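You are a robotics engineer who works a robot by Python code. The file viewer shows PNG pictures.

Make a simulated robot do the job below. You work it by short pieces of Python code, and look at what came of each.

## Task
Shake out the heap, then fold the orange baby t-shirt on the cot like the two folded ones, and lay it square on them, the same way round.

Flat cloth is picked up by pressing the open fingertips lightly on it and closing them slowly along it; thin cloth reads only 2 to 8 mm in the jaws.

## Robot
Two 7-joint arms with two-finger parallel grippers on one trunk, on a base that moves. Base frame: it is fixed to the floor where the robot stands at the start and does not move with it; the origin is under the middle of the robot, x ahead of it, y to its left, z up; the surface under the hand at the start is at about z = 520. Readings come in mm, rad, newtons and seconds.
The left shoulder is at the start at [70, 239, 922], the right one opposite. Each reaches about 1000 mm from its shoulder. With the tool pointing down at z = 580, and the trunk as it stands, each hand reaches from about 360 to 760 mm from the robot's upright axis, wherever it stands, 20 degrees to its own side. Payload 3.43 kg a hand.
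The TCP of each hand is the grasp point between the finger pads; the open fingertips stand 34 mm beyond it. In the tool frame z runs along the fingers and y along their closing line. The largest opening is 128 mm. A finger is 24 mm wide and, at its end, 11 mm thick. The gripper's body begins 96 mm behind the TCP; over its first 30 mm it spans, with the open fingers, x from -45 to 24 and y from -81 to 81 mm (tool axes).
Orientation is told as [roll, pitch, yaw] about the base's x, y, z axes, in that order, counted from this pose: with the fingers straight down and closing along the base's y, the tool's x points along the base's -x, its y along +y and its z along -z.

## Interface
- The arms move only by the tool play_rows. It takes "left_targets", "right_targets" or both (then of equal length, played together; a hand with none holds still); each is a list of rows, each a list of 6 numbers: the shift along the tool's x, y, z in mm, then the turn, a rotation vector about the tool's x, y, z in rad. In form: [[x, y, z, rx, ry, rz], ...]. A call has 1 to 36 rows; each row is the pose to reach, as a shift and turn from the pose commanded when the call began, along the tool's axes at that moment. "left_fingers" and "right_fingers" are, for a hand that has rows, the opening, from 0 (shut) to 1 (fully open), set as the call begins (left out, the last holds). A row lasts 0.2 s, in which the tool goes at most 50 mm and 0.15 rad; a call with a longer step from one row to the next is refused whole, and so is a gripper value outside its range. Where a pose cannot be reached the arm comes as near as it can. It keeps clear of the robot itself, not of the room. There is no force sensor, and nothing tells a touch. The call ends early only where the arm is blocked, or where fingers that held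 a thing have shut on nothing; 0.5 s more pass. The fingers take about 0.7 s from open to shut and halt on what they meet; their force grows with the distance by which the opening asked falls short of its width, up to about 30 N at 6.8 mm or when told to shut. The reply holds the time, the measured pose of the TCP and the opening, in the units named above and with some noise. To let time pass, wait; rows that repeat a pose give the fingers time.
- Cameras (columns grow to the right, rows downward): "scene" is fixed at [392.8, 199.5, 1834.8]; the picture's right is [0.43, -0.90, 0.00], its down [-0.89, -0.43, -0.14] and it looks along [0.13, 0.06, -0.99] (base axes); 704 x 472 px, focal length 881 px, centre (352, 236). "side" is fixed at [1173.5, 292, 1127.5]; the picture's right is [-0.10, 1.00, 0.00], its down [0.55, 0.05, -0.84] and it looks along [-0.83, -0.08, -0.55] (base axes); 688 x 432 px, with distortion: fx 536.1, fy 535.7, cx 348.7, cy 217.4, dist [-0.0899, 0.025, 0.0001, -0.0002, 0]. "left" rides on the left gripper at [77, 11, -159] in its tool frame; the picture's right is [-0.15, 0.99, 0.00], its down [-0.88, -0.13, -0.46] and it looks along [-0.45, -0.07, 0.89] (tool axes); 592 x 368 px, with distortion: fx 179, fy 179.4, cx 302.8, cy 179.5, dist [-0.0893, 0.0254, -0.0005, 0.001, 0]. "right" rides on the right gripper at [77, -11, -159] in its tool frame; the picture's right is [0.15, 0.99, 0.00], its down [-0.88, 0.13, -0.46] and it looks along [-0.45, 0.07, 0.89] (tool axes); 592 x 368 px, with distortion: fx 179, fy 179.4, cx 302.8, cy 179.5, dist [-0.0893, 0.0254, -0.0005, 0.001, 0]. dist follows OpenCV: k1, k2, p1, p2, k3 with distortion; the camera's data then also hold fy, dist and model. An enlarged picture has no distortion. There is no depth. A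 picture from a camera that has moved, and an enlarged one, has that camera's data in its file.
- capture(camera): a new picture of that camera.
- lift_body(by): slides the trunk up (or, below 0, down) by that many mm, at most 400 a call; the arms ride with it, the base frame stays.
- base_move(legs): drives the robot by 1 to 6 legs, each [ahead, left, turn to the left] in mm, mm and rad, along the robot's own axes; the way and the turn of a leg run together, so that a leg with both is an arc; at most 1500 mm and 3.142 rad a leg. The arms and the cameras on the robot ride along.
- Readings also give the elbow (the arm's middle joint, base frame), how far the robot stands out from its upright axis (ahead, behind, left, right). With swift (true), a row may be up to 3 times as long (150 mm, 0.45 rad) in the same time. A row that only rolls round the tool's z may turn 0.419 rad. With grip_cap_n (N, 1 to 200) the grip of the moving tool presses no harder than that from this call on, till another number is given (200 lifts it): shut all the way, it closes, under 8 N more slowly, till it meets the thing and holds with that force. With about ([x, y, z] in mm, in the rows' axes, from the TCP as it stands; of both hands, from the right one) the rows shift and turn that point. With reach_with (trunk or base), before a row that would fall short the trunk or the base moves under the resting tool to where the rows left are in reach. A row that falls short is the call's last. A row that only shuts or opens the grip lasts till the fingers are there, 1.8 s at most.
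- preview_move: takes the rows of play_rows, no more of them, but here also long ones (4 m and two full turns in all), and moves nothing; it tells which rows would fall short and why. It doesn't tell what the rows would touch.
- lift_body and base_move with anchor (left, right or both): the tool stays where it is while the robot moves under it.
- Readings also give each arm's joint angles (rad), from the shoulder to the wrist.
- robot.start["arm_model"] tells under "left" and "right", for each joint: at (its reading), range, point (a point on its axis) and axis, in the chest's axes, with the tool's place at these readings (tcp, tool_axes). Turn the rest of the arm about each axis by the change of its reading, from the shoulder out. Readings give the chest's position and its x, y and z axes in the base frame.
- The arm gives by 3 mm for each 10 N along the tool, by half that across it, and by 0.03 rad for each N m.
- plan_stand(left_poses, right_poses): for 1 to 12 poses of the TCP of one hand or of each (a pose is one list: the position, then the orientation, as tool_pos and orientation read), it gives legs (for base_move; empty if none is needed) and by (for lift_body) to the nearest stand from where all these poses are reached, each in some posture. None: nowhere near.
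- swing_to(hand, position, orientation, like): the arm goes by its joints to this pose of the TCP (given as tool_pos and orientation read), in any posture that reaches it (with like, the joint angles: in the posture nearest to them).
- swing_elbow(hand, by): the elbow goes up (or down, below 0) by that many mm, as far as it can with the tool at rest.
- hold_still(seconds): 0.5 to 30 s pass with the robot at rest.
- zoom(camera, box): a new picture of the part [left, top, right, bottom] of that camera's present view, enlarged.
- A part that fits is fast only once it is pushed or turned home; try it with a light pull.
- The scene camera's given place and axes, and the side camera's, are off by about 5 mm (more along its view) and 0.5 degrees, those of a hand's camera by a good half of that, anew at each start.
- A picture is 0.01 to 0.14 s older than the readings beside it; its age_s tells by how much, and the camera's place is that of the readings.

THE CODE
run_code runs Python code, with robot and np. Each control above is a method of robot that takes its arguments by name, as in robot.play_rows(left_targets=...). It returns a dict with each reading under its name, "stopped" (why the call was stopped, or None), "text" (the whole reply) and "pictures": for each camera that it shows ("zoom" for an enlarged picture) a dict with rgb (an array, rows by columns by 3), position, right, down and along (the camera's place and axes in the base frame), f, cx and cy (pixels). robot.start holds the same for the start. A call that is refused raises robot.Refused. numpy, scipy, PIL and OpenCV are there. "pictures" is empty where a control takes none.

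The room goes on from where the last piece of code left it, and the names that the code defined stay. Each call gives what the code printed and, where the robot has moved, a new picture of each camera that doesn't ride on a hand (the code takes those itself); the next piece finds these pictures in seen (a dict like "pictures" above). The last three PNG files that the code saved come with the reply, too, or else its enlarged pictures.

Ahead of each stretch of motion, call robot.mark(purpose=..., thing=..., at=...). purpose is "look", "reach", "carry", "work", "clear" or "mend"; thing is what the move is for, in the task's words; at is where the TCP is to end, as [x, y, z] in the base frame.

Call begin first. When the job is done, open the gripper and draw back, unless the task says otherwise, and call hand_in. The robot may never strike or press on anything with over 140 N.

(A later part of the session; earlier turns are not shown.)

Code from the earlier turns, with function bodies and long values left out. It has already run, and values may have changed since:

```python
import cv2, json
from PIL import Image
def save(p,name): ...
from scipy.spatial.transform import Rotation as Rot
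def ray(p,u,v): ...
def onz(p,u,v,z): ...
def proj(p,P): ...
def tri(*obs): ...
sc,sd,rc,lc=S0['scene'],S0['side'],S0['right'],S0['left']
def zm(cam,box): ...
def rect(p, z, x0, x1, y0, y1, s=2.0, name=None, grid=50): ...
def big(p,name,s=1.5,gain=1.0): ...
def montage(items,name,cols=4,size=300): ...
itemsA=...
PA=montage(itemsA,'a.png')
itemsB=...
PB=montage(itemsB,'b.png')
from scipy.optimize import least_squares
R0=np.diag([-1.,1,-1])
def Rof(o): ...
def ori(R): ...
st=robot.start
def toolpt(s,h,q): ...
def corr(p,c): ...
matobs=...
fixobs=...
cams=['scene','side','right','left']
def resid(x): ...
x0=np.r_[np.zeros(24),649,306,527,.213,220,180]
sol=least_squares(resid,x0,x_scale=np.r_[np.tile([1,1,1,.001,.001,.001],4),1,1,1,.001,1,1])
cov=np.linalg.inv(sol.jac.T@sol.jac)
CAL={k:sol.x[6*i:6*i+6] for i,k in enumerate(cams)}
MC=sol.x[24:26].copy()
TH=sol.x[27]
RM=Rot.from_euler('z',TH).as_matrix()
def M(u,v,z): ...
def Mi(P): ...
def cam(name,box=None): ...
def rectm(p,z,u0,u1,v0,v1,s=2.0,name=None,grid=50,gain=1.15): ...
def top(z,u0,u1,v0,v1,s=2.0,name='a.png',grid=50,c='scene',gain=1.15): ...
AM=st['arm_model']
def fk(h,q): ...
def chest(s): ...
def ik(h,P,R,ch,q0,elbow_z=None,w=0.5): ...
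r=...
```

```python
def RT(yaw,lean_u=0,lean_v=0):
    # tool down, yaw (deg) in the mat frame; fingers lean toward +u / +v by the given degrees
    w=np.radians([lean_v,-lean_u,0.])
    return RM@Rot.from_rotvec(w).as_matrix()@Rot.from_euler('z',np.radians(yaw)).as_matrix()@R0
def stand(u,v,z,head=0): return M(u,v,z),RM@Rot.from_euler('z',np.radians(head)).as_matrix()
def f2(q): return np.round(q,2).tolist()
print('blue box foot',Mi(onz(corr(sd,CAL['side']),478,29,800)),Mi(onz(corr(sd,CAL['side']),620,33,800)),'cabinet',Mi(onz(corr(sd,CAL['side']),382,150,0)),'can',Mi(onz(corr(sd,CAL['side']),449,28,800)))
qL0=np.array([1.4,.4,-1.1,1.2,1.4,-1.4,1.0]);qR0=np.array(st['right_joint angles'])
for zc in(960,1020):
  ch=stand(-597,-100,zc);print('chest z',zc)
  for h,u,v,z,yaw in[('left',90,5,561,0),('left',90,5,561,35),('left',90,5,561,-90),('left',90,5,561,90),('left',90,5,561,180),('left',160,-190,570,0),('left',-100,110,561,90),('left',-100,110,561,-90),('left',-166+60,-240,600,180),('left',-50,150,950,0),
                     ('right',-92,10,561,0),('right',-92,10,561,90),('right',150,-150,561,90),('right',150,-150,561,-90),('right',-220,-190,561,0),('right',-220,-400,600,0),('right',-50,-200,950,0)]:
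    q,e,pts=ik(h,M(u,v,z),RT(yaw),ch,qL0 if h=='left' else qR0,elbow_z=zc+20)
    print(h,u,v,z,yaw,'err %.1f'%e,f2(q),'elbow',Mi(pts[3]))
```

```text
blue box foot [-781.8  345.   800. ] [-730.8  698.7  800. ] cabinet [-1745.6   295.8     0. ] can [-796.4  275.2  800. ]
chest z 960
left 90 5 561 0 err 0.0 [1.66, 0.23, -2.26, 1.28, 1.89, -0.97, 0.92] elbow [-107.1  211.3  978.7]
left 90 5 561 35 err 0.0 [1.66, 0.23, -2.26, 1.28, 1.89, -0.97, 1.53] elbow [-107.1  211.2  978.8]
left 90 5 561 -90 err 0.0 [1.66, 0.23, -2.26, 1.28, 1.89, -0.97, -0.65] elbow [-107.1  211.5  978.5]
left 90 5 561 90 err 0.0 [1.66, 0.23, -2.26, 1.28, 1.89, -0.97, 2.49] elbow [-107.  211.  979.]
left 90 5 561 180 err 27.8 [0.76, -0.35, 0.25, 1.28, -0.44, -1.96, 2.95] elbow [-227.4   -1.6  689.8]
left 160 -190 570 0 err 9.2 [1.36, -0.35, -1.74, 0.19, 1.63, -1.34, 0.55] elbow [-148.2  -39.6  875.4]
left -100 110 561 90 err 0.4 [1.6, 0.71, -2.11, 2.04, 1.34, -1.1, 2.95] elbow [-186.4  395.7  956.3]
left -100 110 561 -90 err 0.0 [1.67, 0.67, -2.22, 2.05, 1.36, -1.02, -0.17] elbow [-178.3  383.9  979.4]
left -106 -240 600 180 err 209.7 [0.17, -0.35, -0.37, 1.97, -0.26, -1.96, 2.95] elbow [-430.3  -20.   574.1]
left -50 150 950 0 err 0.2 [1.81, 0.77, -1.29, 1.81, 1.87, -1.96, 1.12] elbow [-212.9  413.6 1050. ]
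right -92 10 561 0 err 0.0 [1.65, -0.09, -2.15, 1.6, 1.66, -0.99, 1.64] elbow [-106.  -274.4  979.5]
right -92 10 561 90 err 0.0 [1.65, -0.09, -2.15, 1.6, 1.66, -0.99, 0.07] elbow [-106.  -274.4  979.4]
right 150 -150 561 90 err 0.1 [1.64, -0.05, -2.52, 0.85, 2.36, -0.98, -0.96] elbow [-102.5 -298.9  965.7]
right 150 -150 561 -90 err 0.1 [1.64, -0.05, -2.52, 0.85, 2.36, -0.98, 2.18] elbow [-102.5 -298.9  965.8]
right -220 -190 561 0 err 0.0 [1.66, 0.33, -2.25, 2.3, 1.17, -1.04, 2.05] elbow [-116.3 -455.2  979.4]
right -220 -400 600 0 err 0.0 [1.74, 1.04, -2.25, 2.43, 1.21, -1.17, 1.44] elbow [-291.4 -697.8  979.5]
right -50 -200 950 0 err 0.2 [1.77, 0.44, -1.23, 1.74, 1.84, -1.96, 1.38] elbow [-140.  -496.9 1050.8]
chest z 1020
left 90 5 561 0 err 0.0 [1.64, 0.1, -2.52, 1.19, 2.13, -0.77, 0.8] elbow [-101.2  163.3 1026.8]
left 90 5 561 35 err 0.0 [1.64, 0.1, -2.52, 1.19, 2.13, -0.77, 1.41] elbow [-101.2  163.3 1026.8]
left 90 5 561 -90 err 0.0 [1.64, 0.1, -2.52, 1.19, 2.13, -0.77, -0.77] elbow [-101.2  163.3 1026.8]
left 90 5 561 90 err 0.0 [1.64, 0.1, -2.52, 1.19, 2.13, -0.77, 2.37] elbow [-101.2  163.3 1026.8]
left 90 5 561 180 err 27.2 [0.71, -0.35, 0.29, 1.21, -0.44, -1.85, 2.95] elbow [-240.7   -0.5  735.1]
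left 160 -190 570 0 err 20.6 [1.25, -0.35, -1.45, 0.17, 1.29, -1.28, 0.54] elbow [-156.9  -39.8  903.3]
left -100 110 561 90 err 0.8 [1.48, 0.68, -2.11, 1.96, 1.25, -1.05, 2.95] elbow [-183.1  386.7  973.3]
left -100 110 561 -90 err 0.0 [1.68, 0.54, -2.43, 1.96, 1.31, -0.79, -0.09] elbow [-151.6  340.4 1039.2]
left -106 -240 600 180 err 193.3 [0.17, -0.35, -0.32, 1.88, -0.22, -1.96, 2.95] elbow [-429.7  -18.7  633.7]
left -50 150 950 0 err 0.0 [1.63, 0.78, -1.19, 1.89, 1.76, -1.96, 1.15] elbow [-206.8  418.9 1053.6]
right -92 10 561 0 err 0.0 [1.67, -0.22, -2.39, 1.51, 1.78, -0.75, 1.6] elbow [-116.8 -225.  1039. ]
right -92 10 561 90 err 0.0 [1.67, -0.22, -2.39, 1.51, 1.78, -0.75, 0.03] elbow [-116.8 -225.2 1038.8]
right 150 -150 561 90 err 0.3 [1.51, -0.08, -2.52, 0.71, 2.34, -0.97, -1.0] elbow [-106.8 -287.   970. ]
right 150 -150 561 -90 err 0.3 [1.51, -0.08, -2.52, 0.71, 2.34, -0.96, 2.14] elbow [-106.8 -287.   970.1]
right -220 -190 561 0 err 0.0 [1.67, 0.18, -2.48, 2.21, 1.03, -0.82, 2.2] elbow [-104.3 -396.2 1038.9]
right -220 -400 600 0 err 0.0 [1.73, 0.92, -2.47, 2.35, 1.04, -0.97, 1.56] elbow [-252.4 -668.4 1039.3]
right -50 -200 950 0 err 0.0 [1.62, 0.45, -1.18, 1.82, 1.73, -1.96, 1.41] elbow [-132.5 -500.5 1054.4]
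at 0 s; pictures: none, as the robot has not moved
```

```python
from scipy.interpolate import PchipInterpolator, CubicSpline
from scipy.spatial.transform import RotationSpline, Slerp
CUR=dict(st);CMD={}
def sync(r,hs=('left','right')):
    for h in hs: CMD[h]=(np.array(r[h+'_tool_pos'],float),Rof(r[h+'_orientation']))
def show(r):
    global CUR
    CUR=r
    print('t',r['time'],'stopped',r['stopped'],'chest',Mi(r['chest position']))
    for h in('left','right'):
        P=np.array(r[h+'_tool_pos']);e=Rot.from_matrix(RM.T@Rof(r[h+'_orientation'])@R0.T).as_euler('xyz',degrees=True)
        print(' ',h,Mi(P),'tip',Mi(toolpt(r,h,[0,0,34])),'off',RM.T@(P-CMD[h][0]) if h in CMD else '','rpy',e,'w',r[h+'_gripper_width'],'elbow',Mi(r[h+'_elbow']),f2(r[h+'_joint angles']))
robot.mark(purpose='reach',thing='orange baby t-shirt',at=M(100,5,561).round().tolist())
r=robot.lift_body(by=70);show(r)
tgt=M(-597,-140,0)[:2]-np.array(r['robot x, y, heading'][:2]);dth=TH-r['robot x, y, heading'][2]
leg=Rot.from_euler('z',-dth/2).as_matrix()[:2,:2]@tgt
print(leg)
r=robot.base_move(legs=[[float(leg[0]),float(leg[1]),float(dth)]]);sync(r);show(r);print(r['text'])
```

```text
t 1.6 stopped None chest [-692.4 -168.6  991.3]
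  left [-225.4  253.2  924.2] tip [-225.5  253.2  890.2] off  rpy [  0.    0.1 -12. ] w 128.1 elbow [-491.5  456.5 1101. ] [0.31, 1.82, 0.01, 2.12, 1.94, -1.72, 0.54]
  right [-110.4 -311.8  866.7] tip [-110.4 -311.9  832.7] off  rpy [ -0.1   0.1 -12.1] w 128.1 elbow [-293.3 -596.3 1062.1] [1.74, 0.3, -1.5, 1.6, 1.73, -1.68, 1.32]
[93.5 36.2]
t 3.2 stopped None chest [-596.5 -141.1  991.3]
  left [-226.6  368.4  923.7] tip [-226.7  368.4  889.7] off [0. 0. 0.] rpy [-0.1  0.2 -0.1] w 128.1 elbow [-529.8  511.7 1101. ] [0.31, 1.82, 0.01, 2.12, 1.94, -1.72, 0.54]
  right [   2.5 -160.7  866.4] tip [   2.4 -160.8  832.4] off [0. 0. 0.] rpy [-0.2  0.1 -0.2] w 128.1 elbow [-117.5 -477.4 1062. ] [1.74, 0.3, -1.5, 1.6, 1.73, -1.68, 1.32]
time: 3.2
left_tool_pos: [346.4, 624.3, 923.7]
left_orientation: [-0.002, 0.003, 0.209]
left_gripper_width: 128.1
left_joint angles: [0.309, 1.817, 0.012, 2.121, 1.944, -1.719, 0.543]
left_elbow: [20.0, 701.0, 1101.0]
right_tool_pos: [681.1, 154.8, 866.4]
right_orientation: [-0.004, 0.002, 0.208]
right_gripper_width: 128.1
right_joint angles: [1.735, 0.295, -1.501, 1.595, 1.73, -1.684, 1.316]
right_elbow: [630.0, -180.0, 1062.0]
trunk travel left (down, up): [-472.0, 468.0]
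robot x, y, heading: [85.1, 42.0, 0.21]
stands out: [650.0, 300.0, 740.0, 400.0]
chest position: [91.3, 48.7, 991.3]
chest axes: [[0.9784, 0.2068, -0.0039], [-0.2068, 0.9784, -0.0023], [0.0033, 0.0031, 1.0]]
at 3 s; pictures: scene, side
```

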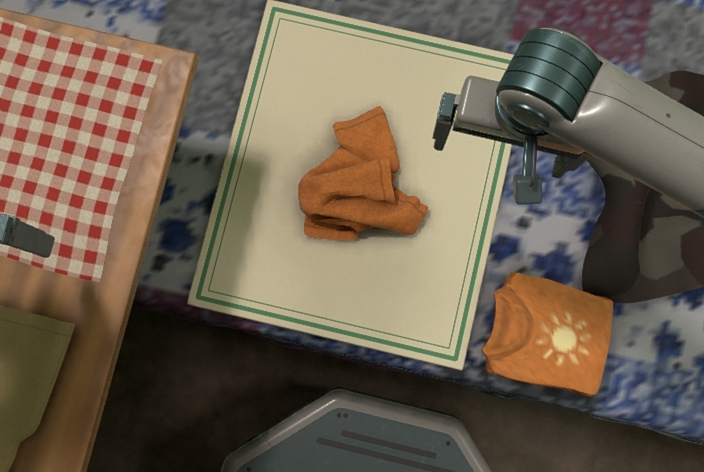

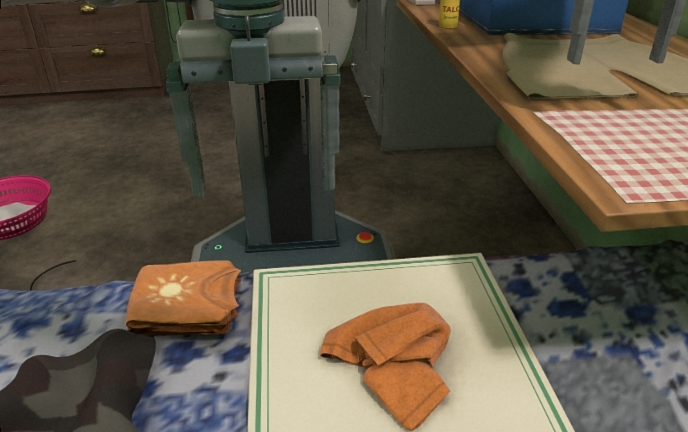

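```python
ch=chest(CUR);qs=np.array(CUR['left_joint angles'])
for z in(720,850):
    q,e,pts=ik('left',M(95,30,z),RT(-149),ch,np.array([1.7,.3,-2.0,1.3,1.8,-1.2,-1.7]),elbow_z=1050);print(z,f2(q),e)
    for s in np.linspace(0,1,9):
        p,r_,pts=fk('left',qs+(q-qs)*s);c,A=ch
        print('  ',Mi(A@p+c),'tip',Mi(A@(p+34*r_[:,2])+c),'elbow',Mi(A@pts[3]+c),'wrist',Mi(A@pts[5]+c))
pr=cam('right',[330,60,500,220]);big(pr,'a.png',1.5,1.2)
```

```text
720 [1.75, 0.46, -1.99, 1.41, 1.8, -1.27, -1.72] 0.00025320134272631515
   [-229.4  367.   926.3] tip [-229.4  367.1  892.3] elbow [-528.7  512.  1101. ] wrist [-229.4  366.7 1162.3]
   [-199.   361.   867.5] tip [-198.6  354.   834.2] elbow [-511.7  524.2 1028.2] wrist [-201.5  409.1 1098.6]
   [-157.1  329.   811.6] tip [-157.1  316.6  779.9] elbow [-471.1  521.5  965.9] wrist [-156.8  415.1 1031.3]
   [-109.7  274.7  765.5] tip [-111.1  258.8  735.5] elbow [-412.5  504.2  921.8] wrist [-100.3  384.9  974. ]
   [-64.  206.7 732.2] tip [-67.2 189.6 703. ] elbow [-343.6  473.5  901.5] wrist [-41.5 325.2 935.1]
   [-24.  137.  710.8] tip [-29.  121.1 681.2] elbow [-273.5  431.4  906.8] wrist [ 10.2 247.4 916.6]
   [ 11.4  78.4 699.6] tip [  6.   66.  668.4] elbow [-210.8  380.   936.4] wrist [ 49.4 164.9 915.9]
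   [ 48.7  41.2 699.9] tip [ 44.8  34.2 666.9] elbow [-163.1  321.8  986.2] wrist [ 76.3  89.7 929.3]
   [ 95.  30. 720.] tip [ 95.  30. 686.] elbow [-135.5  259.  1050. ] wrist [ 95.1  30.  956. ]
850 [1.72, 0.49, -1.57, 1.38, 1.69, -1.67, -1.71] 0.0007934481387970861
   [-229.4  367.   926.3] tip [-229.4  367.1  892.3] elbow [-528.7  512.  1101. ] wrist [-229.4  366.7 1162.3]
   [-201.3  370.1  883.7] tip [-200.6  364.5  850.2] elbow [-512.9  524.  1031.5] wrist [-206.3  409.1 1116.4]
   [-161.1  351.2  842.4] tip [-160.4  341.   810. ] elbow [-474.4  522.2  971.7] wrist [-165.8  422.  1067.5]
   [-112.6  311.6  809.9] tip [-112.8  298.3  778.6] elbow [-418.1  506.9  929.1] wrist [-111.2  403.9 1027.1]
   [-61.9 256.1 790.8] tip [-63.6 241.6 760.1] elbow [-351.2  478.8  908.8] wrist [ -50.3  357.1 1003.8]
   [-14.4 192.3 786.2] tip [-17.6 178.5 755.3] elbow [-282.1  439.3  912.9] wrist [   7.2  287.8 1001. ]
   [ 26.9 128.6 794.9] tip [ 23.2 117.7 762.9] elbow [-219.3  390.   940.7] wrist [  53.   204.3 1016.9]
   [ 62.6  72.8 815.8] tip [ 59.8  66.6 782.4] elbow [-170.2  333.   988.5] wrist [  82.4  115.7 1047. ]
   [ 95.  30. 850.] tip [ 95.  30. 816.] elbow [-140.4  270.2 1050.4] wrist [  95.1   30.  1086. ]
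at 3 s; pictures: a.png
```

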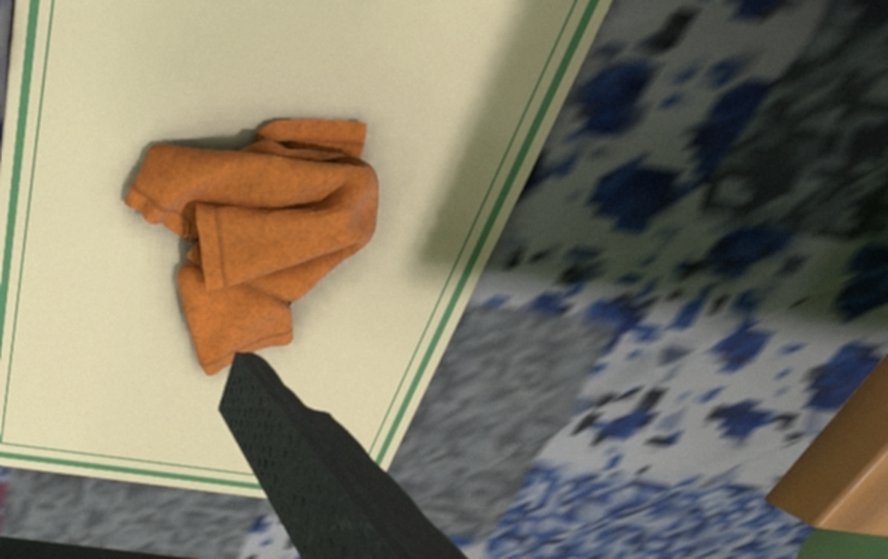

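```python
for (u,v,z,lean) in[(60,60,925,0),(60,60,925,15),(0,90,925,0),(-60,110,925,0)]:
  for ez in(1000,1080,1160,1230):
    q,e,pts=ik('left',M(u,v,z),RT(-120,lean),ch,np.array([1.7,.5,-1.5,1.5,1.8,-1.6,-1.2]),elbow_z=ez)
    c,A=ch;T=[];E=[]
    for s in np.linspace(0,1,21):
        p,r_,pts=fk('left',qs+(q-qs)*s);T.append(Mi(A@p+c));E.append((A@pts[3]+c)[2])
    T=np.array(T);i=T[:,2].argmin()
    print((u,v,z,lean),ez,'err %.1f'%e,f2(q),'lowest',T[i],'elbow min %.0f'%min(E))
```

```text
(60, 60, 925, 0) 1000 err 0.1 [1.65, 0.55, -1.23, 1.47, 1.6, -1.96, -1.15] lowest [-62.7 268.8 831. ] elbow min 911
(60, 60, 925, 0) 1080 err 0.0 [1.8, 0.58, -1.49, 1.47, 1.75, -1.8, -1.17] lowest [-79.7 268.9 829. ] elbow min 925
(60, 60, 925, 0) 1160 err 0.0 [2.06, 0.55, -1.92, 1.47, 1.99, -1.54, -1.25] lowest [-75.8 221.4 823.4] elbow min 937
(60, 60, 925, 0) 1230 err 0.0 [2.26, 0.44, -2.31, 1.47, 2.25, -1.31, -1.39] lowest [-93.1 190.1 816.4] elbow min 938
(60, 60, 925, 15) 1000 err 0.0 [1.56, 0.61, -1.09, 1.72, 1.38, -1.91, -1.07] lowest [-67.2 275.  835.6] elbow min 908
(60, 60, 925, 15) 1080 err 0.0 [1.82, 0.67, -1.49, 1.72, 1.57, -1.64, -1.04] lowest [-81.  266.1 835.1] elbow min 935
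(60, 60, 925, 15) 1160 err 0.0 [2.08, 0.64, -1.9, 1.72, 1.75, -1.37, -1.06] lowest [-91.2 247.4 831.9] elbow min 947
(60, 60, 925, 15) 1230 err 0.0 [2.3, 0.54, -2.24, 1.72, 1.94, -1.13, -1.14] lowest [-84.9 196.8 827.2] elbow min 948
(0, 90, 925, 0) 1000 err 0.1 [1.65, 0.69, -1.22, 1.71, 1.69, -1.96, -1.04] lowest [-117.4  286.5  844.5] elbow min 926
(0, 90, 925, 0) 1080 err 0.0 [1.82, 0.72, -1.48, 1.71, 1.8, -1.79, -1.07] lowest [-113.6  268.9  843.1] elbow min 940
(0, 90, 925, 0) 1160 err 0.0 [2.1, 0.69, -1.91, 1.71, 1.97, -1.54, -1.15] lowest [-121.   250.6  838.4] elbow min 952
(0, 90, 925, 0) 1230 err 0.0 [2.33, 0.59, -2.27, 1.71, 2.16, -1.31, -1.27] lowest [-115.7  202.9  832.5] elbow min 953
(-60, 110, 925, 0) 1000 err 0.1 [1.65, 0.8, -1.19, 1.92, 1.78, -1.96, -0.92] lowest [-149.2  280.9  855.7] elbow min 937
(-60, 110, 925, 0) 1080 err 0.0 [1.85, 0.83, -1.48, 1.92, 1.85, -1.79, -0.97] lowest [-144.2  265.7  854.5] elbow min 953
(-60, 110, 925, 0) 1160 err 0.0 [2.16, 0.81, -1.91, 1.92, 1.98, -1.54, -1.06] lowest [-146.2  250.4  849.7] elbow min 964
(-60, 110, 925, 0) 1230 err 0.0 [2.4, 0.71, -2.27, 1.92, 2.12, -1.32, -1.17] lowest [-149.6  232.4  844.2] elbow min 965
at 3 s; pictures: none, as the robot has not moved
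```

```python
u,v,z,lean=-30,100,990,12
q,e,pts=ik('left',M(u,v,z),RT(-100,lean),ch,np.array([1.7,.5,-1.5,1.5,1.8,-1.6,-1.2]),elbow_z=1130)
T=np.array([Mi(A@fk('left',qs+(q-qs)*s)[0]+c) for s in np.linspace(0,1,21)]);print(f2(q),e,T[T[:,2].argmin()])
assert T[:,2].min()>874
r=robot.swing_to(hand='left',position=M(u,v,z).tolist(),orientation=ori(RT(-100,lean)).tolist(),like=q.tolist())
CMD['left']=(M(u,v,z),RT(-100,lean));show(r)
```

```text
[2.02, 0.81, -1.53, 1.9, 1.79, -1.71, -0.64] 0.0010473823159403784 [-149.5  297.3  873. ]
Traceback (most recent call last):
  File "code12", line 5, in <module>
    assert T[:,2].min()>874
           ^^^^^^^^^^^^^^^^
AssertionError
at 3 s; pictures: none, as the robot has not moved
```

```python
u,v,z,lean=-45,100,1000,12
q,e,pts=ik('left',M(u,v,z),RT(-100,lean),ch,np.array([1.7,.5,-1.5,1.5,1.8,-1.6,-1.2]),elbow_z=1130)
T=np.array([Mi(A@fk('left',qs+(q-qs)*s)[0]+c) for s in np.linspace(0,1,21)]);print(f2(q),e,T[T[:,2].argmin()])
assert T[:,2].min()>874
r=robot.swing_to(hand='left',position=M(u,v,z).tolist(),orientation=ori(RT(-100,lean)).tolist(),like=q.tolist())
CMD['left']=(M(u,v,z),RT(-100,lean));show(r)
```

```text
[2.02, 0.82, -1.49, 1.93, 1.81, -1.75, -0.61] 0.0010790699665508042 [-154.4  296.8  878.4]
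t 9.2 stopped None chest [-596.  -142.5  991.4]
  left [ -45.3   99.6 1000.1] tip [-38.1  99.6 966.9] off [-0.3 -0.4  0.1] rpy [  11.9    2.1 -100. ] w 128.1 elbow [-246.7  386.7 1133. ] [2.03, 0.82, -1.49, 1.94, 1.82, -1.75, -0.6]
  right [   1.9 -161.7  867.2] tip [   1.9 -161.8  833.2] off [-0.5 -1.   0.8] rpy [-0.1  0.1 -0.2] w 128.1 elbow [-117.5 -477.4 1063. ] [1.74, 0.3, -1.5, 1.6, 1.73, -1.68, 1.32]
at 9 s; pictures: scene, side
```

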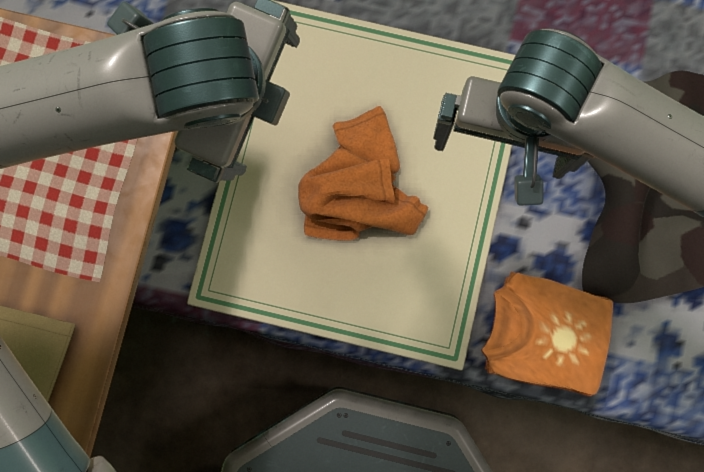

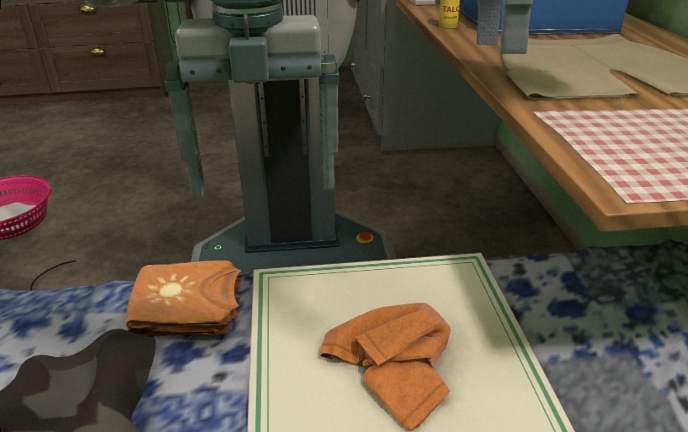

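```python
def W(u,v,z,yaw,lu=0,lv=0):
    R=RT(yaw,lu,lv);return (M(u,v,z)-34*R[:,2],R)
def plan(way,speed=40,rot=0.13,n=None,ease=True):
    hs=list(way);K=len(way[hs[0]])
    P={h:np.array([CMD[h][0]+34*CMD[h][1][:,2]]+[w[0]+34*w[1][:,2] for w in way[h]]) for h in hs}
    Rs={h:Rot.from_matrix(np.array([CMD[h][1]]+[w[1] for w in way[h]])) for h in hs}
    seg=np.full(K,1e-3)
    for h in hs:
        seg=np.maximum(seg,np.linalg.norm(np.diff(P[h],axis=0),axis=1)/speed)
        seg=np.maximum(seg,(Rs[h][1:]*Rs[h][:-1].inv()).magnitude()/rot)
    t=np.r_[0,np.cumsum(seg)]
    N=n or max(2,int(np.ceil(t[-1]*(1.25 if ease else 1))))
    while True:
        x=np.linspace(0,1,N+1)
        if ease:
            xx=np.linspace(0,1,401);a=min(.3,2.5/N);vv=np.minimum(1,np.minimum(xx,1-xx)/a+.15);cs=np.r_[0,np.cumsum((vv[1:]+vv[:-1])/2)];x=np.interp(x,xx,cs/cs[-1])
        tt=np.clip(x*t[-1],0,t[-1]);out={};ok=True
        for h in hs:
            pp=PchipInterpolator(t,P[h])(tt) if K>1 else P[h][0]+np.outer(x,P[h][1]-P[h][0])
            rr=Slerp(t,Rs[h])(tt);Rm=rr.as_matrix();pp=pp-34*Rm[:,:,2]
            if np.linalg.norm(np.diff(pp,axis=0),axis=1).max()>49 or (rr[1:]*rr[:-1].inv()).magnitude().max()>.147: ok=False
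            out[h]=list(zip(pp[1:],Rm[1:]))
        if ok: return out
        N+=1
def rows(h,poses):
    p0,r0=CMD[h]
    return [list(map(float,np.r_[r0.T@(p-p0),Rot.from_matrix(r0.T@r).as_rotvec()])) for p,r in poses]
def play(poses,lf=None,rf=None,dry=False,check=True,**kw):
    a={h+'_targets':rows(h,ps) for h,ps in poses.items()}
    if check or dry:
        pv=robot.preview_move(**a)
        bad=[k for k in pv if 'short' in k]
        if dry or bad:
            print('preview',len(list(poses.values())[0]),'rows:',pv['text'])
            if dry: return pv
            raise RuntimeError('would fall short')
    if lf is not None:a['left_fingers']=lf/128
    if rf is not None:a['right_fingers']=rf/128
    r=robot.play_rows(**a,**kw)
    for h,ps in poses.items(): CMD[h]=ps[-1]
    show(r)
    if r['stopped']: print(r['text'])
    return r
def go(L=None,R=None,lf=None,rf=None,dry=False,speed=40,rot=.13,n=None,ease=True,**kw):
    way={}
    if L: way['left']=L
    if R: way['right']=R
    return play(plan(way,speed,rot,n,ease),lf,rf,dry,**kw)
def mark(purpose,thing,w): robot.mark(purpose=purpose,thing=thing,at=[float(x) for x in np.round(w[0])])
sync(CUR,['right'])
e_=np.array([-.86,-.51]);c_=np.array([-.51,.86])
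gL=np.array([114,0])+17*e_+13*c_;print(gL)
mark('reach','sleeves of the orange baby t-shirt',W(*gL,527,-149))
r=go(L=[W(70,30,790,-135,5),W(*gL,575,-149)],R=[W(-85,-70,720,3),W(-93,1,575,5)],lf=48,rf=48)
a=cam('left',[200,70,400,230]);big(a,'a.png',1.4,1.2);b=cam('right',[200,70,400,230]);big(b,'b.png',1.4,1.2)
```

```text
[92.8  2.5]
t 13.4 stopped None chest [-595.6 -142.3  991.2]
  left [ 92.2   2.3 609. ] tip [ 92.2   2.2 575. ] off [-0.5 -0.2  0. ] rpy [   0.1   -0.1 -148.9] w 47.9 elbow [-132.6  245.7  926. ] [1.42, 0.44, -1.7, 1.35, 1.48, -1.34, -1.66]
  right [-94.    0.7 609. ] tip [-94.1   0.7 575. ] off [-1.  -0.3  0. ] rpy [0.1 0.1 5.1] w 48.3 elbow [-112.1 -332.3  912. ] [1.4, -0.04, -1.75, 1.55, 1.4, -1.4, 1.53]
at 13 s; pictures: scene, side, a.png, b.png
```

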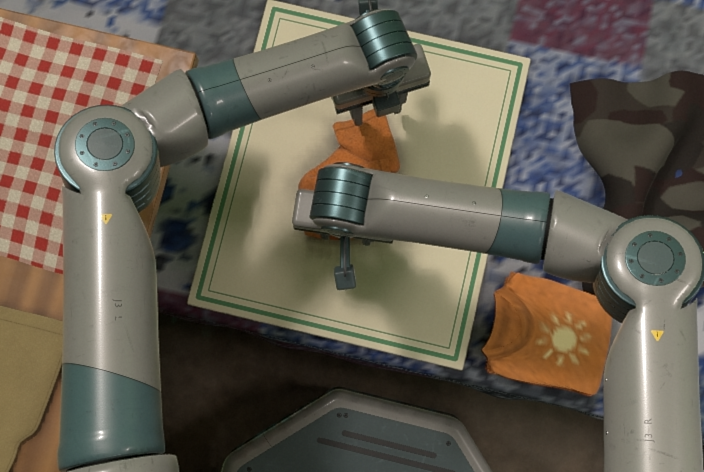

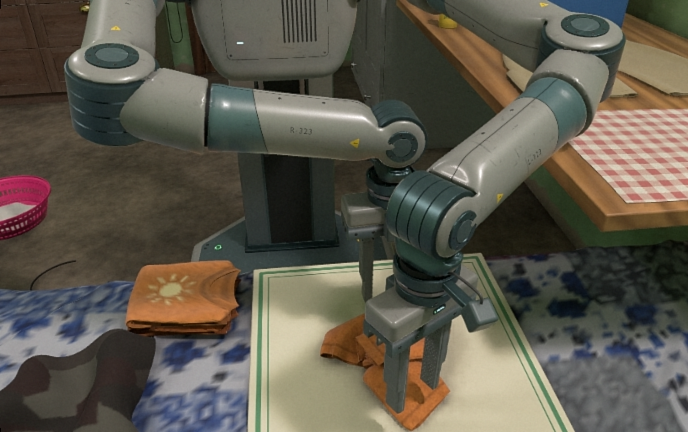

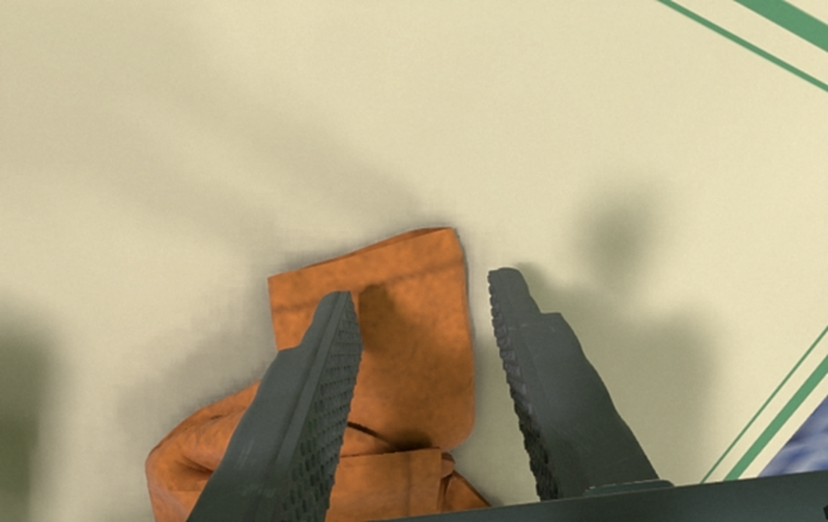

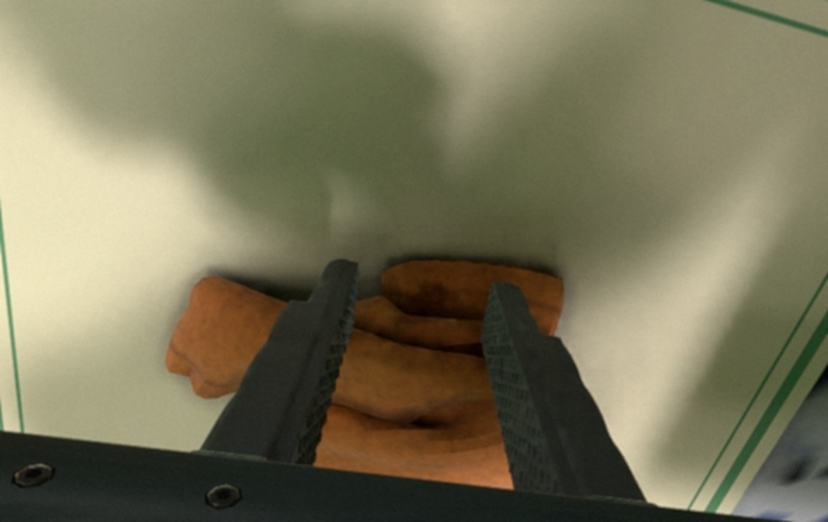

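```python
def foot(p,w,op,col=(0,255,0)):
    im=p['rgb']=np.ascontiguousarray(p['rgb']).copy()
    for s in(-1,1):
        pts=[w[0]+w[1]@np.array([x,s*(op/2+y),34]) for x,y in[(-12,0),(12,0),(12,11),(-12,11)]]
        cv2.polylines(im,[np.round(proj(p,pts)).astype(np.int32)],True,col,1,cv2.LINE_AA)
foot(a,W(*gL,529,-149),48);foot(b,W(-93,1,529,5),48)
Image.fromarray(np.hstack([np.clip(a['rgb']*1.2,0,255).astype(np.uint8),np.clip(b['rgb']*1.6,0,255).astype(np.uint8)])).save('a.png')
big(cam('side',[400,0,660,200]),'b.png',1.3,1.3)
def jac(h,q):
    p,r,_=fk(h,q);J=np.zeros((6,7))
    for i in range(7):
        d=q.copy();d[i]+=1e-5;p2,r2,_=fk(h,d);J[:3,i]=(p2-p)/1e-5;J[3:,i]=300*Rot.from_matrix(r2@r.T).as_rotvec()/1e-5
    return p,r,J
def simarm(h,q,poses,ch):
    c,A=ch;q=np.array(q,float);out=[]
    for P,R in poses:
        for it in range(4):
            p,r,J=jac(h,q);err=np.r_[A.T@(P-c)-p,300*Rot.from_matrix(A.T@R@r.T).as_rotvec()]
            q=q+J.T@np.linalg.solve(J@J.T+25*np.eye(6),err)
        out.append((q.copy(),fk(h,q)[2]@A.T+c))
    return out
keep=dict(CMD);CMD['left']=(M(-45,100,1000),RT(-100,12))
pl=plan({'left':[W(70,30,790,-135,5),W(*gL,575,-149)]});CMD.update(keep)
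o=simarm('left',[2.03,0.82,-1.49,1.94,1.82,-1.75,-0.6],pl['left'],chest(CUR));print(f2(o[-1][0]),Mi(o[-1][1][3]))
```

```text
[1.42, 0.43, -1.71, 1.33, 1.48, -1.34, -1.68] [-130.4  243.9  924.8]
at 13 s; pictures: a.png, b.png
```

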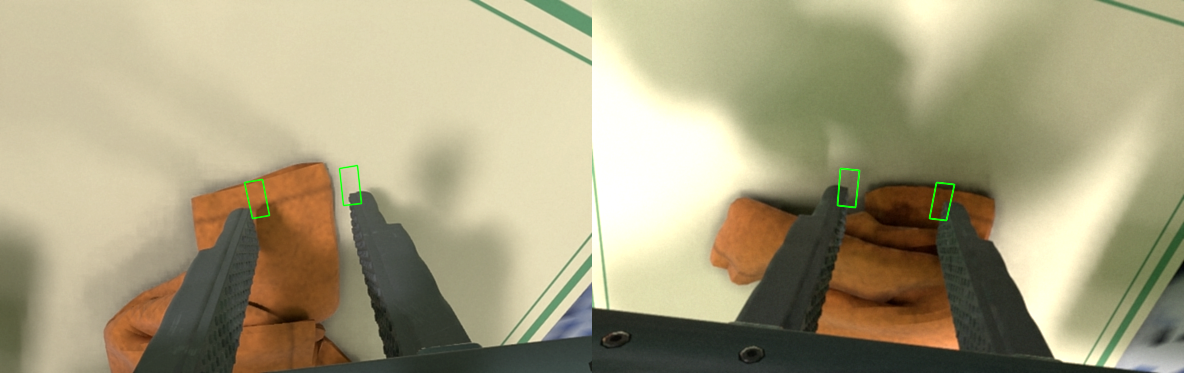

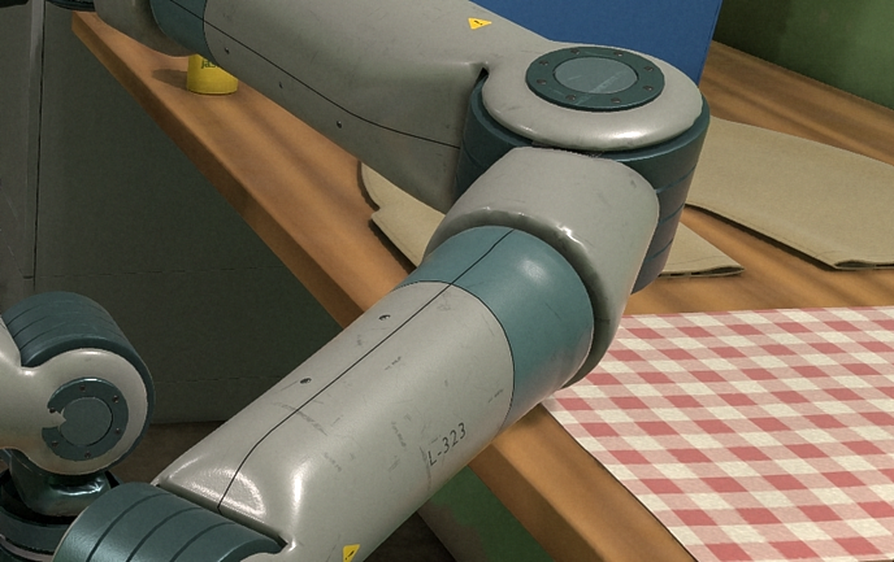

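```python
def dtab(P):
    u,v,z=Mi(P).T
    return np.sqrt(np.maximum(0,u-50)**2+np.maximum(0,215-v)**2+np.maximum(0,np.maximum(z-803,740-z))**2)
def clear_left(poses,q=None):
    o=simarm('left',CUR['left_joint angles'] if q is None else q,poses,chest(CUR));m={'elbow':1e9,'fore':1e9,'hand':1e9}
    for (q,pts),(P,R) in zip(o,poses):
        m['elbow']=min(m['elbow'],dtab(pts[3:4])[0]-88)
        m['fore']=min(m['fore'],(dtab(np.linspace(pts[3],pts[5],8))-62).min())
        hp=np.array([[x,y,z] for x in(-45,30) for y in(-82,82) for z in(-96,-150)]+[[x,y,z] for x in(75,108) for y in(-10,32) for z in(-150,-195)]+[[0,y,z] for y in(-75,75) for z in(34,-30)])@R.T+P
        m['hand']=min(m['hand'],dtab(hp).min())
    return {k:round(float(x)) for k,x in m.items()},o[-1][0]
_play=play
def play(poses,lf=None,rf=None,dry=False,**kw):
    if 'left' in poses:
        m,q=clear_left(poses['left'])
        if dry or min(m.values())<25: print('table clearance',m,f2(q))
        if not dry and min(m.values())<12: raise RuntimeError('too near the table')
    return _play(poses,lf,rf,dry,**kw)
print(clear_left(plan({'left':[W(*gL,526,-149)]})['left']))
r=robot.swing_elbow(hand='left',by=70);show(r)
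gL=gL+2*e_
r=go(L=[W(*gL,526.5,-149)],R=[W(-93,1,526.5,3)],n=5)
a=cam('left',[240,100,360,200]);b=cam('right',[240,100,360,200])
Image.fromarray(np.hstack([np.clip(a['rgb']*1.3,0,255).astype(np.uint8),np.clip(b['rgb']*1.7,0,255).astype(np.uint8)])).save('a.png')
big(cam('side',[340,340,460,432]),'b.png',1.3,1.3)
```

```text
({'elbow': 6, 'fore': 18, 'hand': 130}, array([ 1.3,  0.4, -1.7,  1.3,  1.4, -1.3, -1.7]))
t 14.8 stopped None chest [-595.4 -142.3  991.1]
  left [ 92.5   2.2 609.1] tip [ 92.5   2.1 575.1] off [-0.2 -0.3  0.1] rpy [   0.1   -0.1 -148.9] w 47.9 elbow [-119.8  224.6  994. ] [1.62, 0.38, -2.07, 1.35, 1.73, -1.1, -1.67]
  right [-93.8   0.7 609.2] tip [-94.    0.8 575.2] off [-0.8 -0.3  0.2] rpy [0.1 0.2 5.1] w 48.3 elbow [-112.1 -332.3  912. ] [1.4, -0.05, -1.75, 1.55, 1.4, -1.4, 1.53]
t 16.6 stopped None chest [-596.9 -142.9  991.6]
  left [ 91.    1.  565.7] tip [ 90.8   1.1 531.7] off [-0.  -0.5  5.2] rpy [  -0.4   -0.2 -148.8] w 47.9 elbow [-117.   213.8  964. ] [1.54, 0.35, -2.08, 1.28, 1.7, -1.07, -1.68]
  right [-94.    1.1 563.3] tip [-94.    1.1 529.3] off [-1.   0.1  2.8] rpy [ 0.  -0.1  3.1] w 48.3 elbow [-119.3 -327.7  881. ] [1.32, -0.06, -1.79, 1.49, 1.33, -1.35, 1.55]
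at 17 s; pictures: scene, side, a.png, b.png
```

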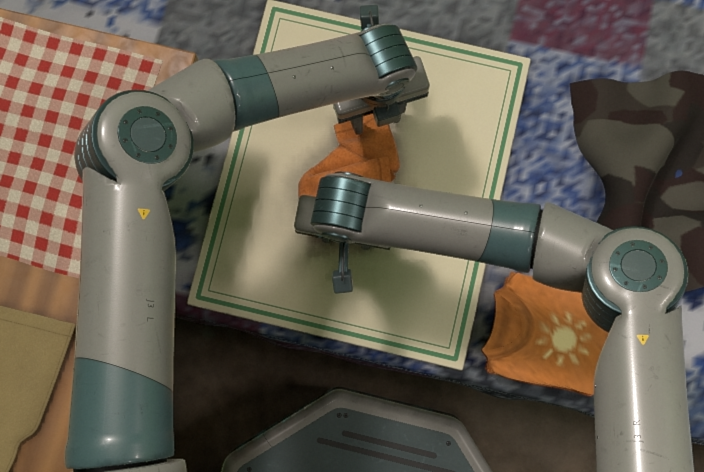

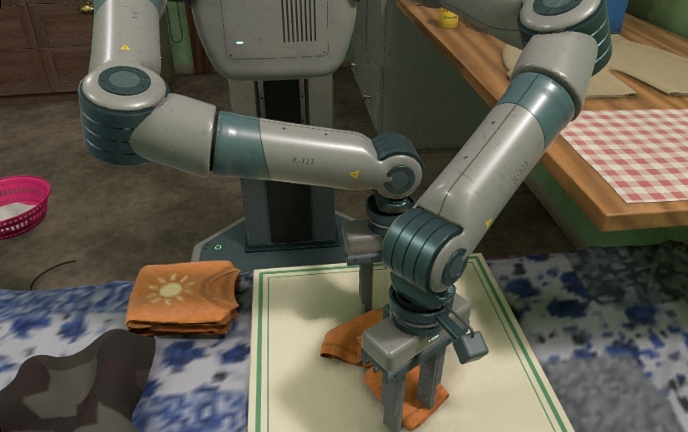

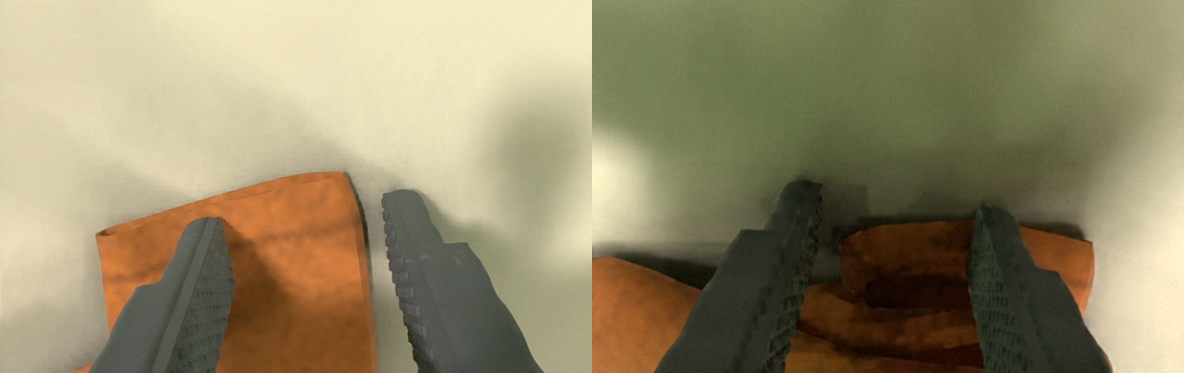

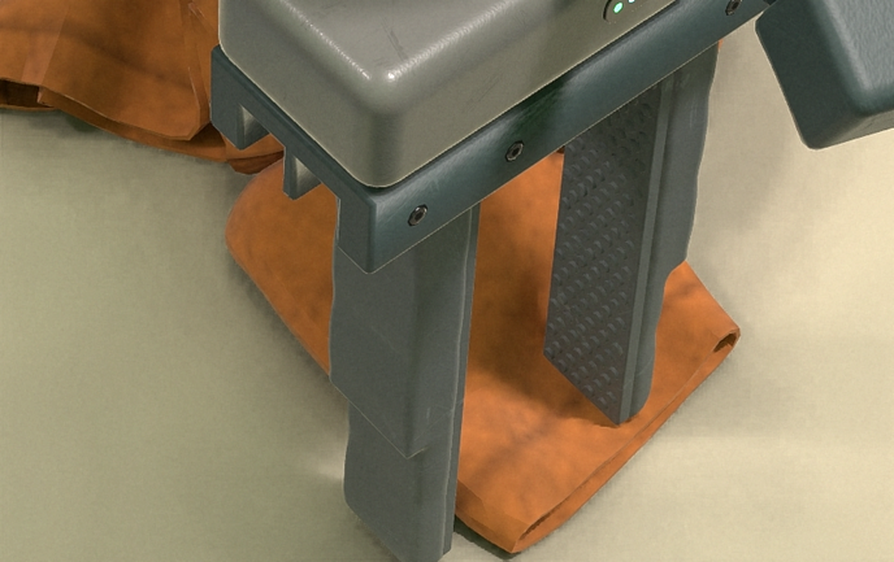

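```python
def hands(name='a.png',box=[225,85,375,215],g=(1.3,1.6)):
    a=cam('left',box);b=cam('right',box)
    Image.fromarray(np.hstack([np.clip(a['rgb']*g[0],0,255).astype(np.uint8),np.clip(b['rgb']*g[1],0,255).astype(np.uint8)])).save(name);return a,b
r=play({'left':[W(*gL,529.3,-149)]*6,'right':[W(-93,1,527.2,3)]*6},lf=0,rf=0,grip_cap_n=7)
hands();big(cam('side',[340,340,460,432]),'b.png',1.3,1.3)
```

```text
t 18.5 stopped None chest [-596.2 -142.3  991.5]
  left [ 91.3   2.  565.4] tip [ 91.    2.3 531.4] off [0.2 0.5 2.1] rpy [  -0.5   -0.1 -148.9] w 24.7 elbow [-117.7  214.9  964. ] [1.54, 0.35, -2.08, 1.29, 1.7, -1.07, -1.68]
  right [-93.8   2.1 563.2] tip [-93.9   2.3 529.2] off [-0.8  1.1  2. ] rpy [0.3 0.1 3.1] w 23.9 elbow [-119.5 -328.7  880. ] [1.32, -0.06, -1.78, 1.49, 1.33, -1.35, 1.54]
at 20 s; pictures: scene, side, a.png, b.png
```

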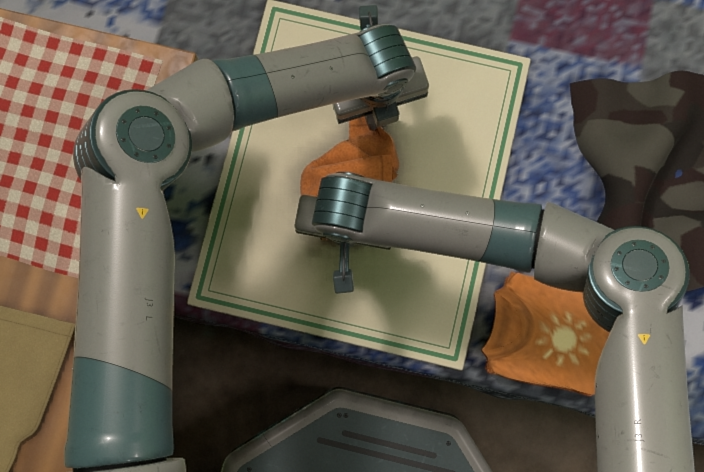

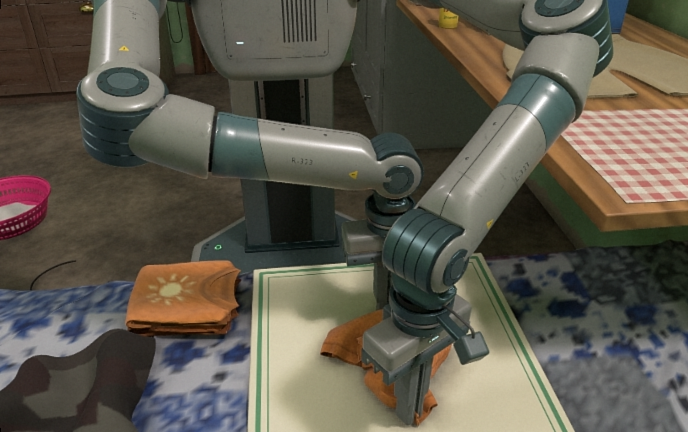

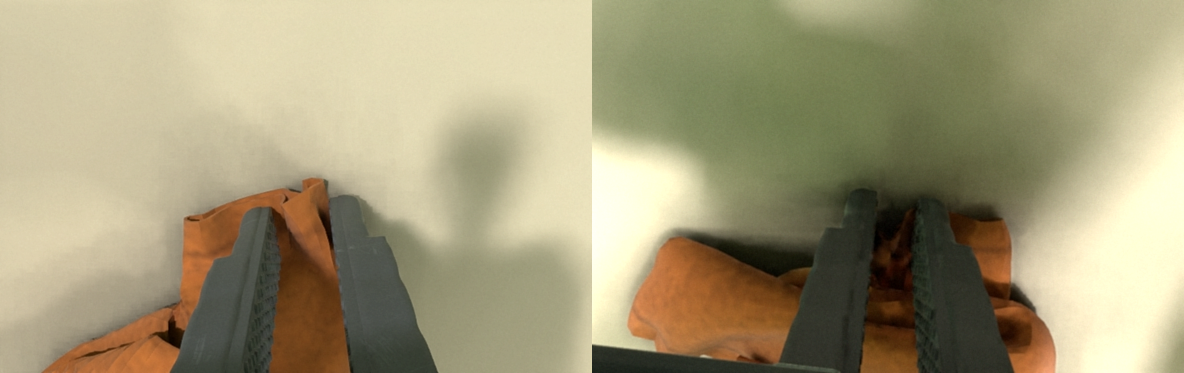

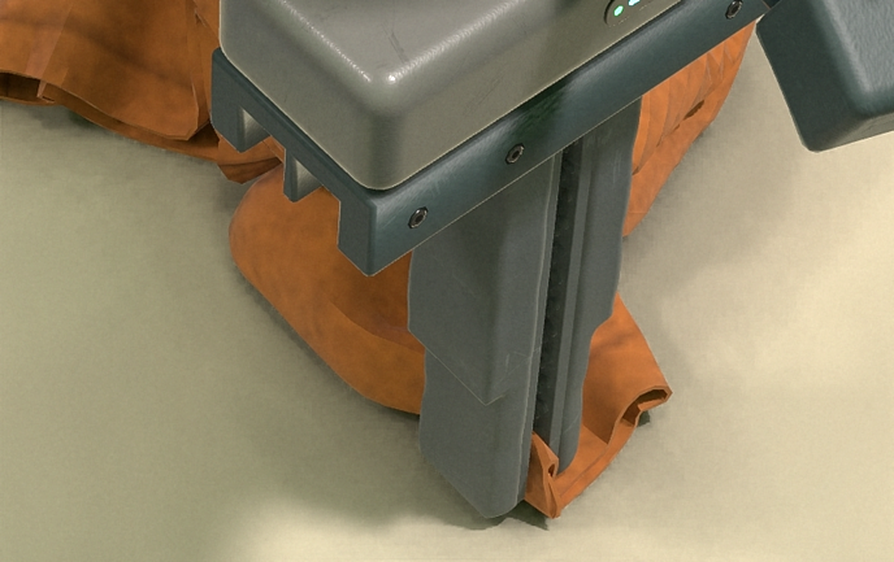

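```python
r=play({'left':[CMD['left']]*2,'right':[CMD['right']]*2},lf=0,rf=0,grip_cap_n=200)
hands();big(cam('side',[340,340,460,432]),'b.png',1.3,1.3)
```

```text
t 20.5 stopped None chest [-596.2 -142.4  991.5]
  left [ 91.2   1.1 564.6] tip [ 91.    1.1 530.6] off [ 0.1 -0.4  1.3] rpy [  -0.1   -0.3 -149.2] w 3.8 elbow [-118.5  216.1  963. ] [1.54, 0.35, -2.08, 1.29, 1.7, -1.07, -1.69]
  right [-93.7   1.5 563.3] tip [-93.7   1.8 529.3] off [-0.7  0.5  2.1] rpy [ 0.5 -0.1  3.1] w 3.4 elbow [-119.7 -329.7  880. ] [1.32, -0.05, -1.78, 1.5, 1.33, -1.35, 1.55]
at 21 s; pictures: scene, side, a.png, b.png
```

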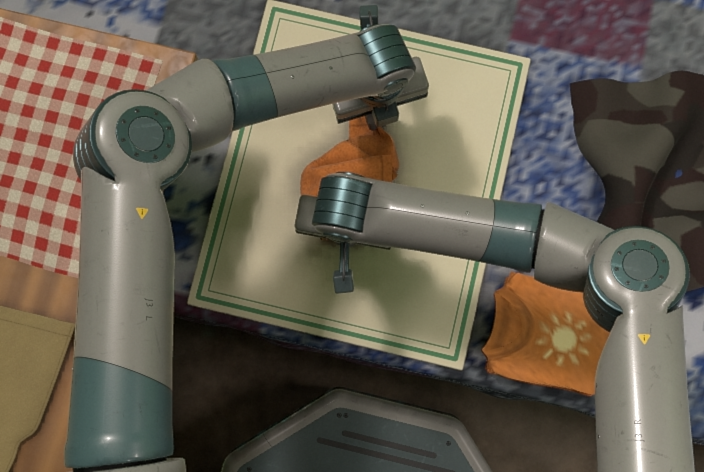

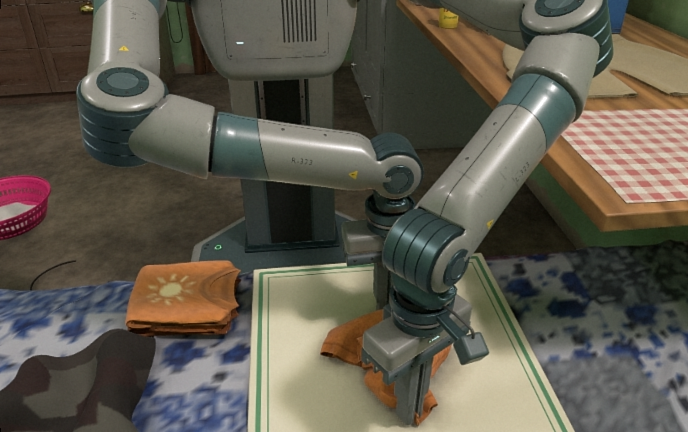

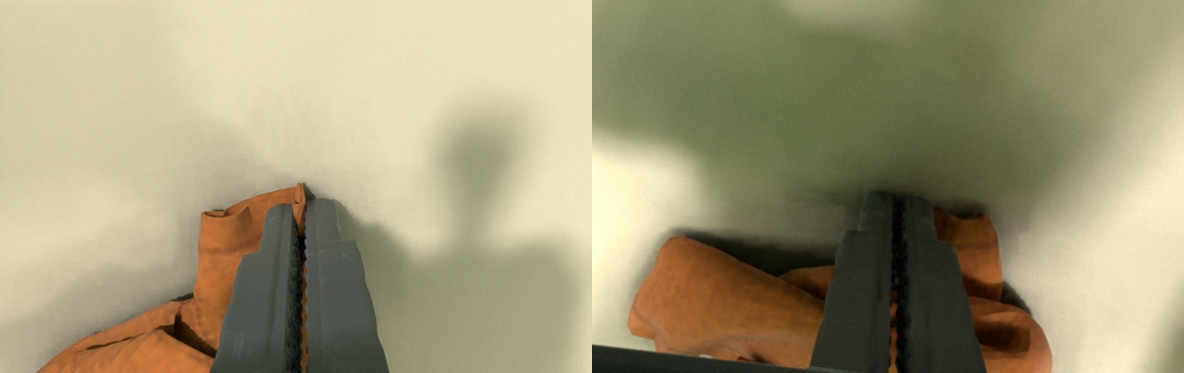

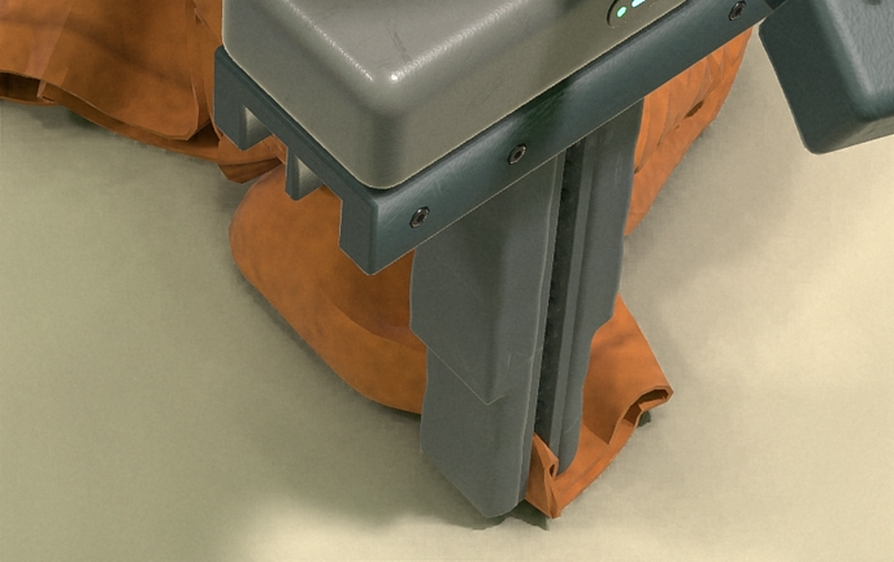

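```python
mark('work','shake out the orange baby t-shirt',W(90,55,930,-160))
L=[W(93,0,600,-152),W(95,20,760,-158),W(90,55,930,-160,8,3)];R=[W(-100,-4,600,5),W(-145,-25,760,14),W(-175,-40,930,20,8,3)]
r=go(L=L,R=R,speed=36)
big(cam('side',[200,60,560,400]),'b.png',1.5,1.3);hands(box=[150,30,450,240])
```

```text
t 24.3 stopped None chest [-595.9 -142.3  991.2]
  left [ 85.5  53.3 963.7] tip [ 90.3  54.8 930.1] off [0.3 0.  0.1] rpy [   0.2    8.5 -160. ] w 3.8 elbow [-192.   278.9 1184. ] [2.12, 0.52, -1.91, 1.46, 1.9, -1.52, -1.92]
  right [-180.2  -42.   963.8] tip [-175.4  -40.3  930.2] off [-0.4 -0.2  0.2] rpy [ 0.  -8.5 19.8] w 3.4 elbow [-128.5 -375.9 1142. ] [1.91, 0.05, -1.31, 1.92, 1.83, -1.7, 1.57]
at 25 s; pictures: scene, side, b.png, a.png
```

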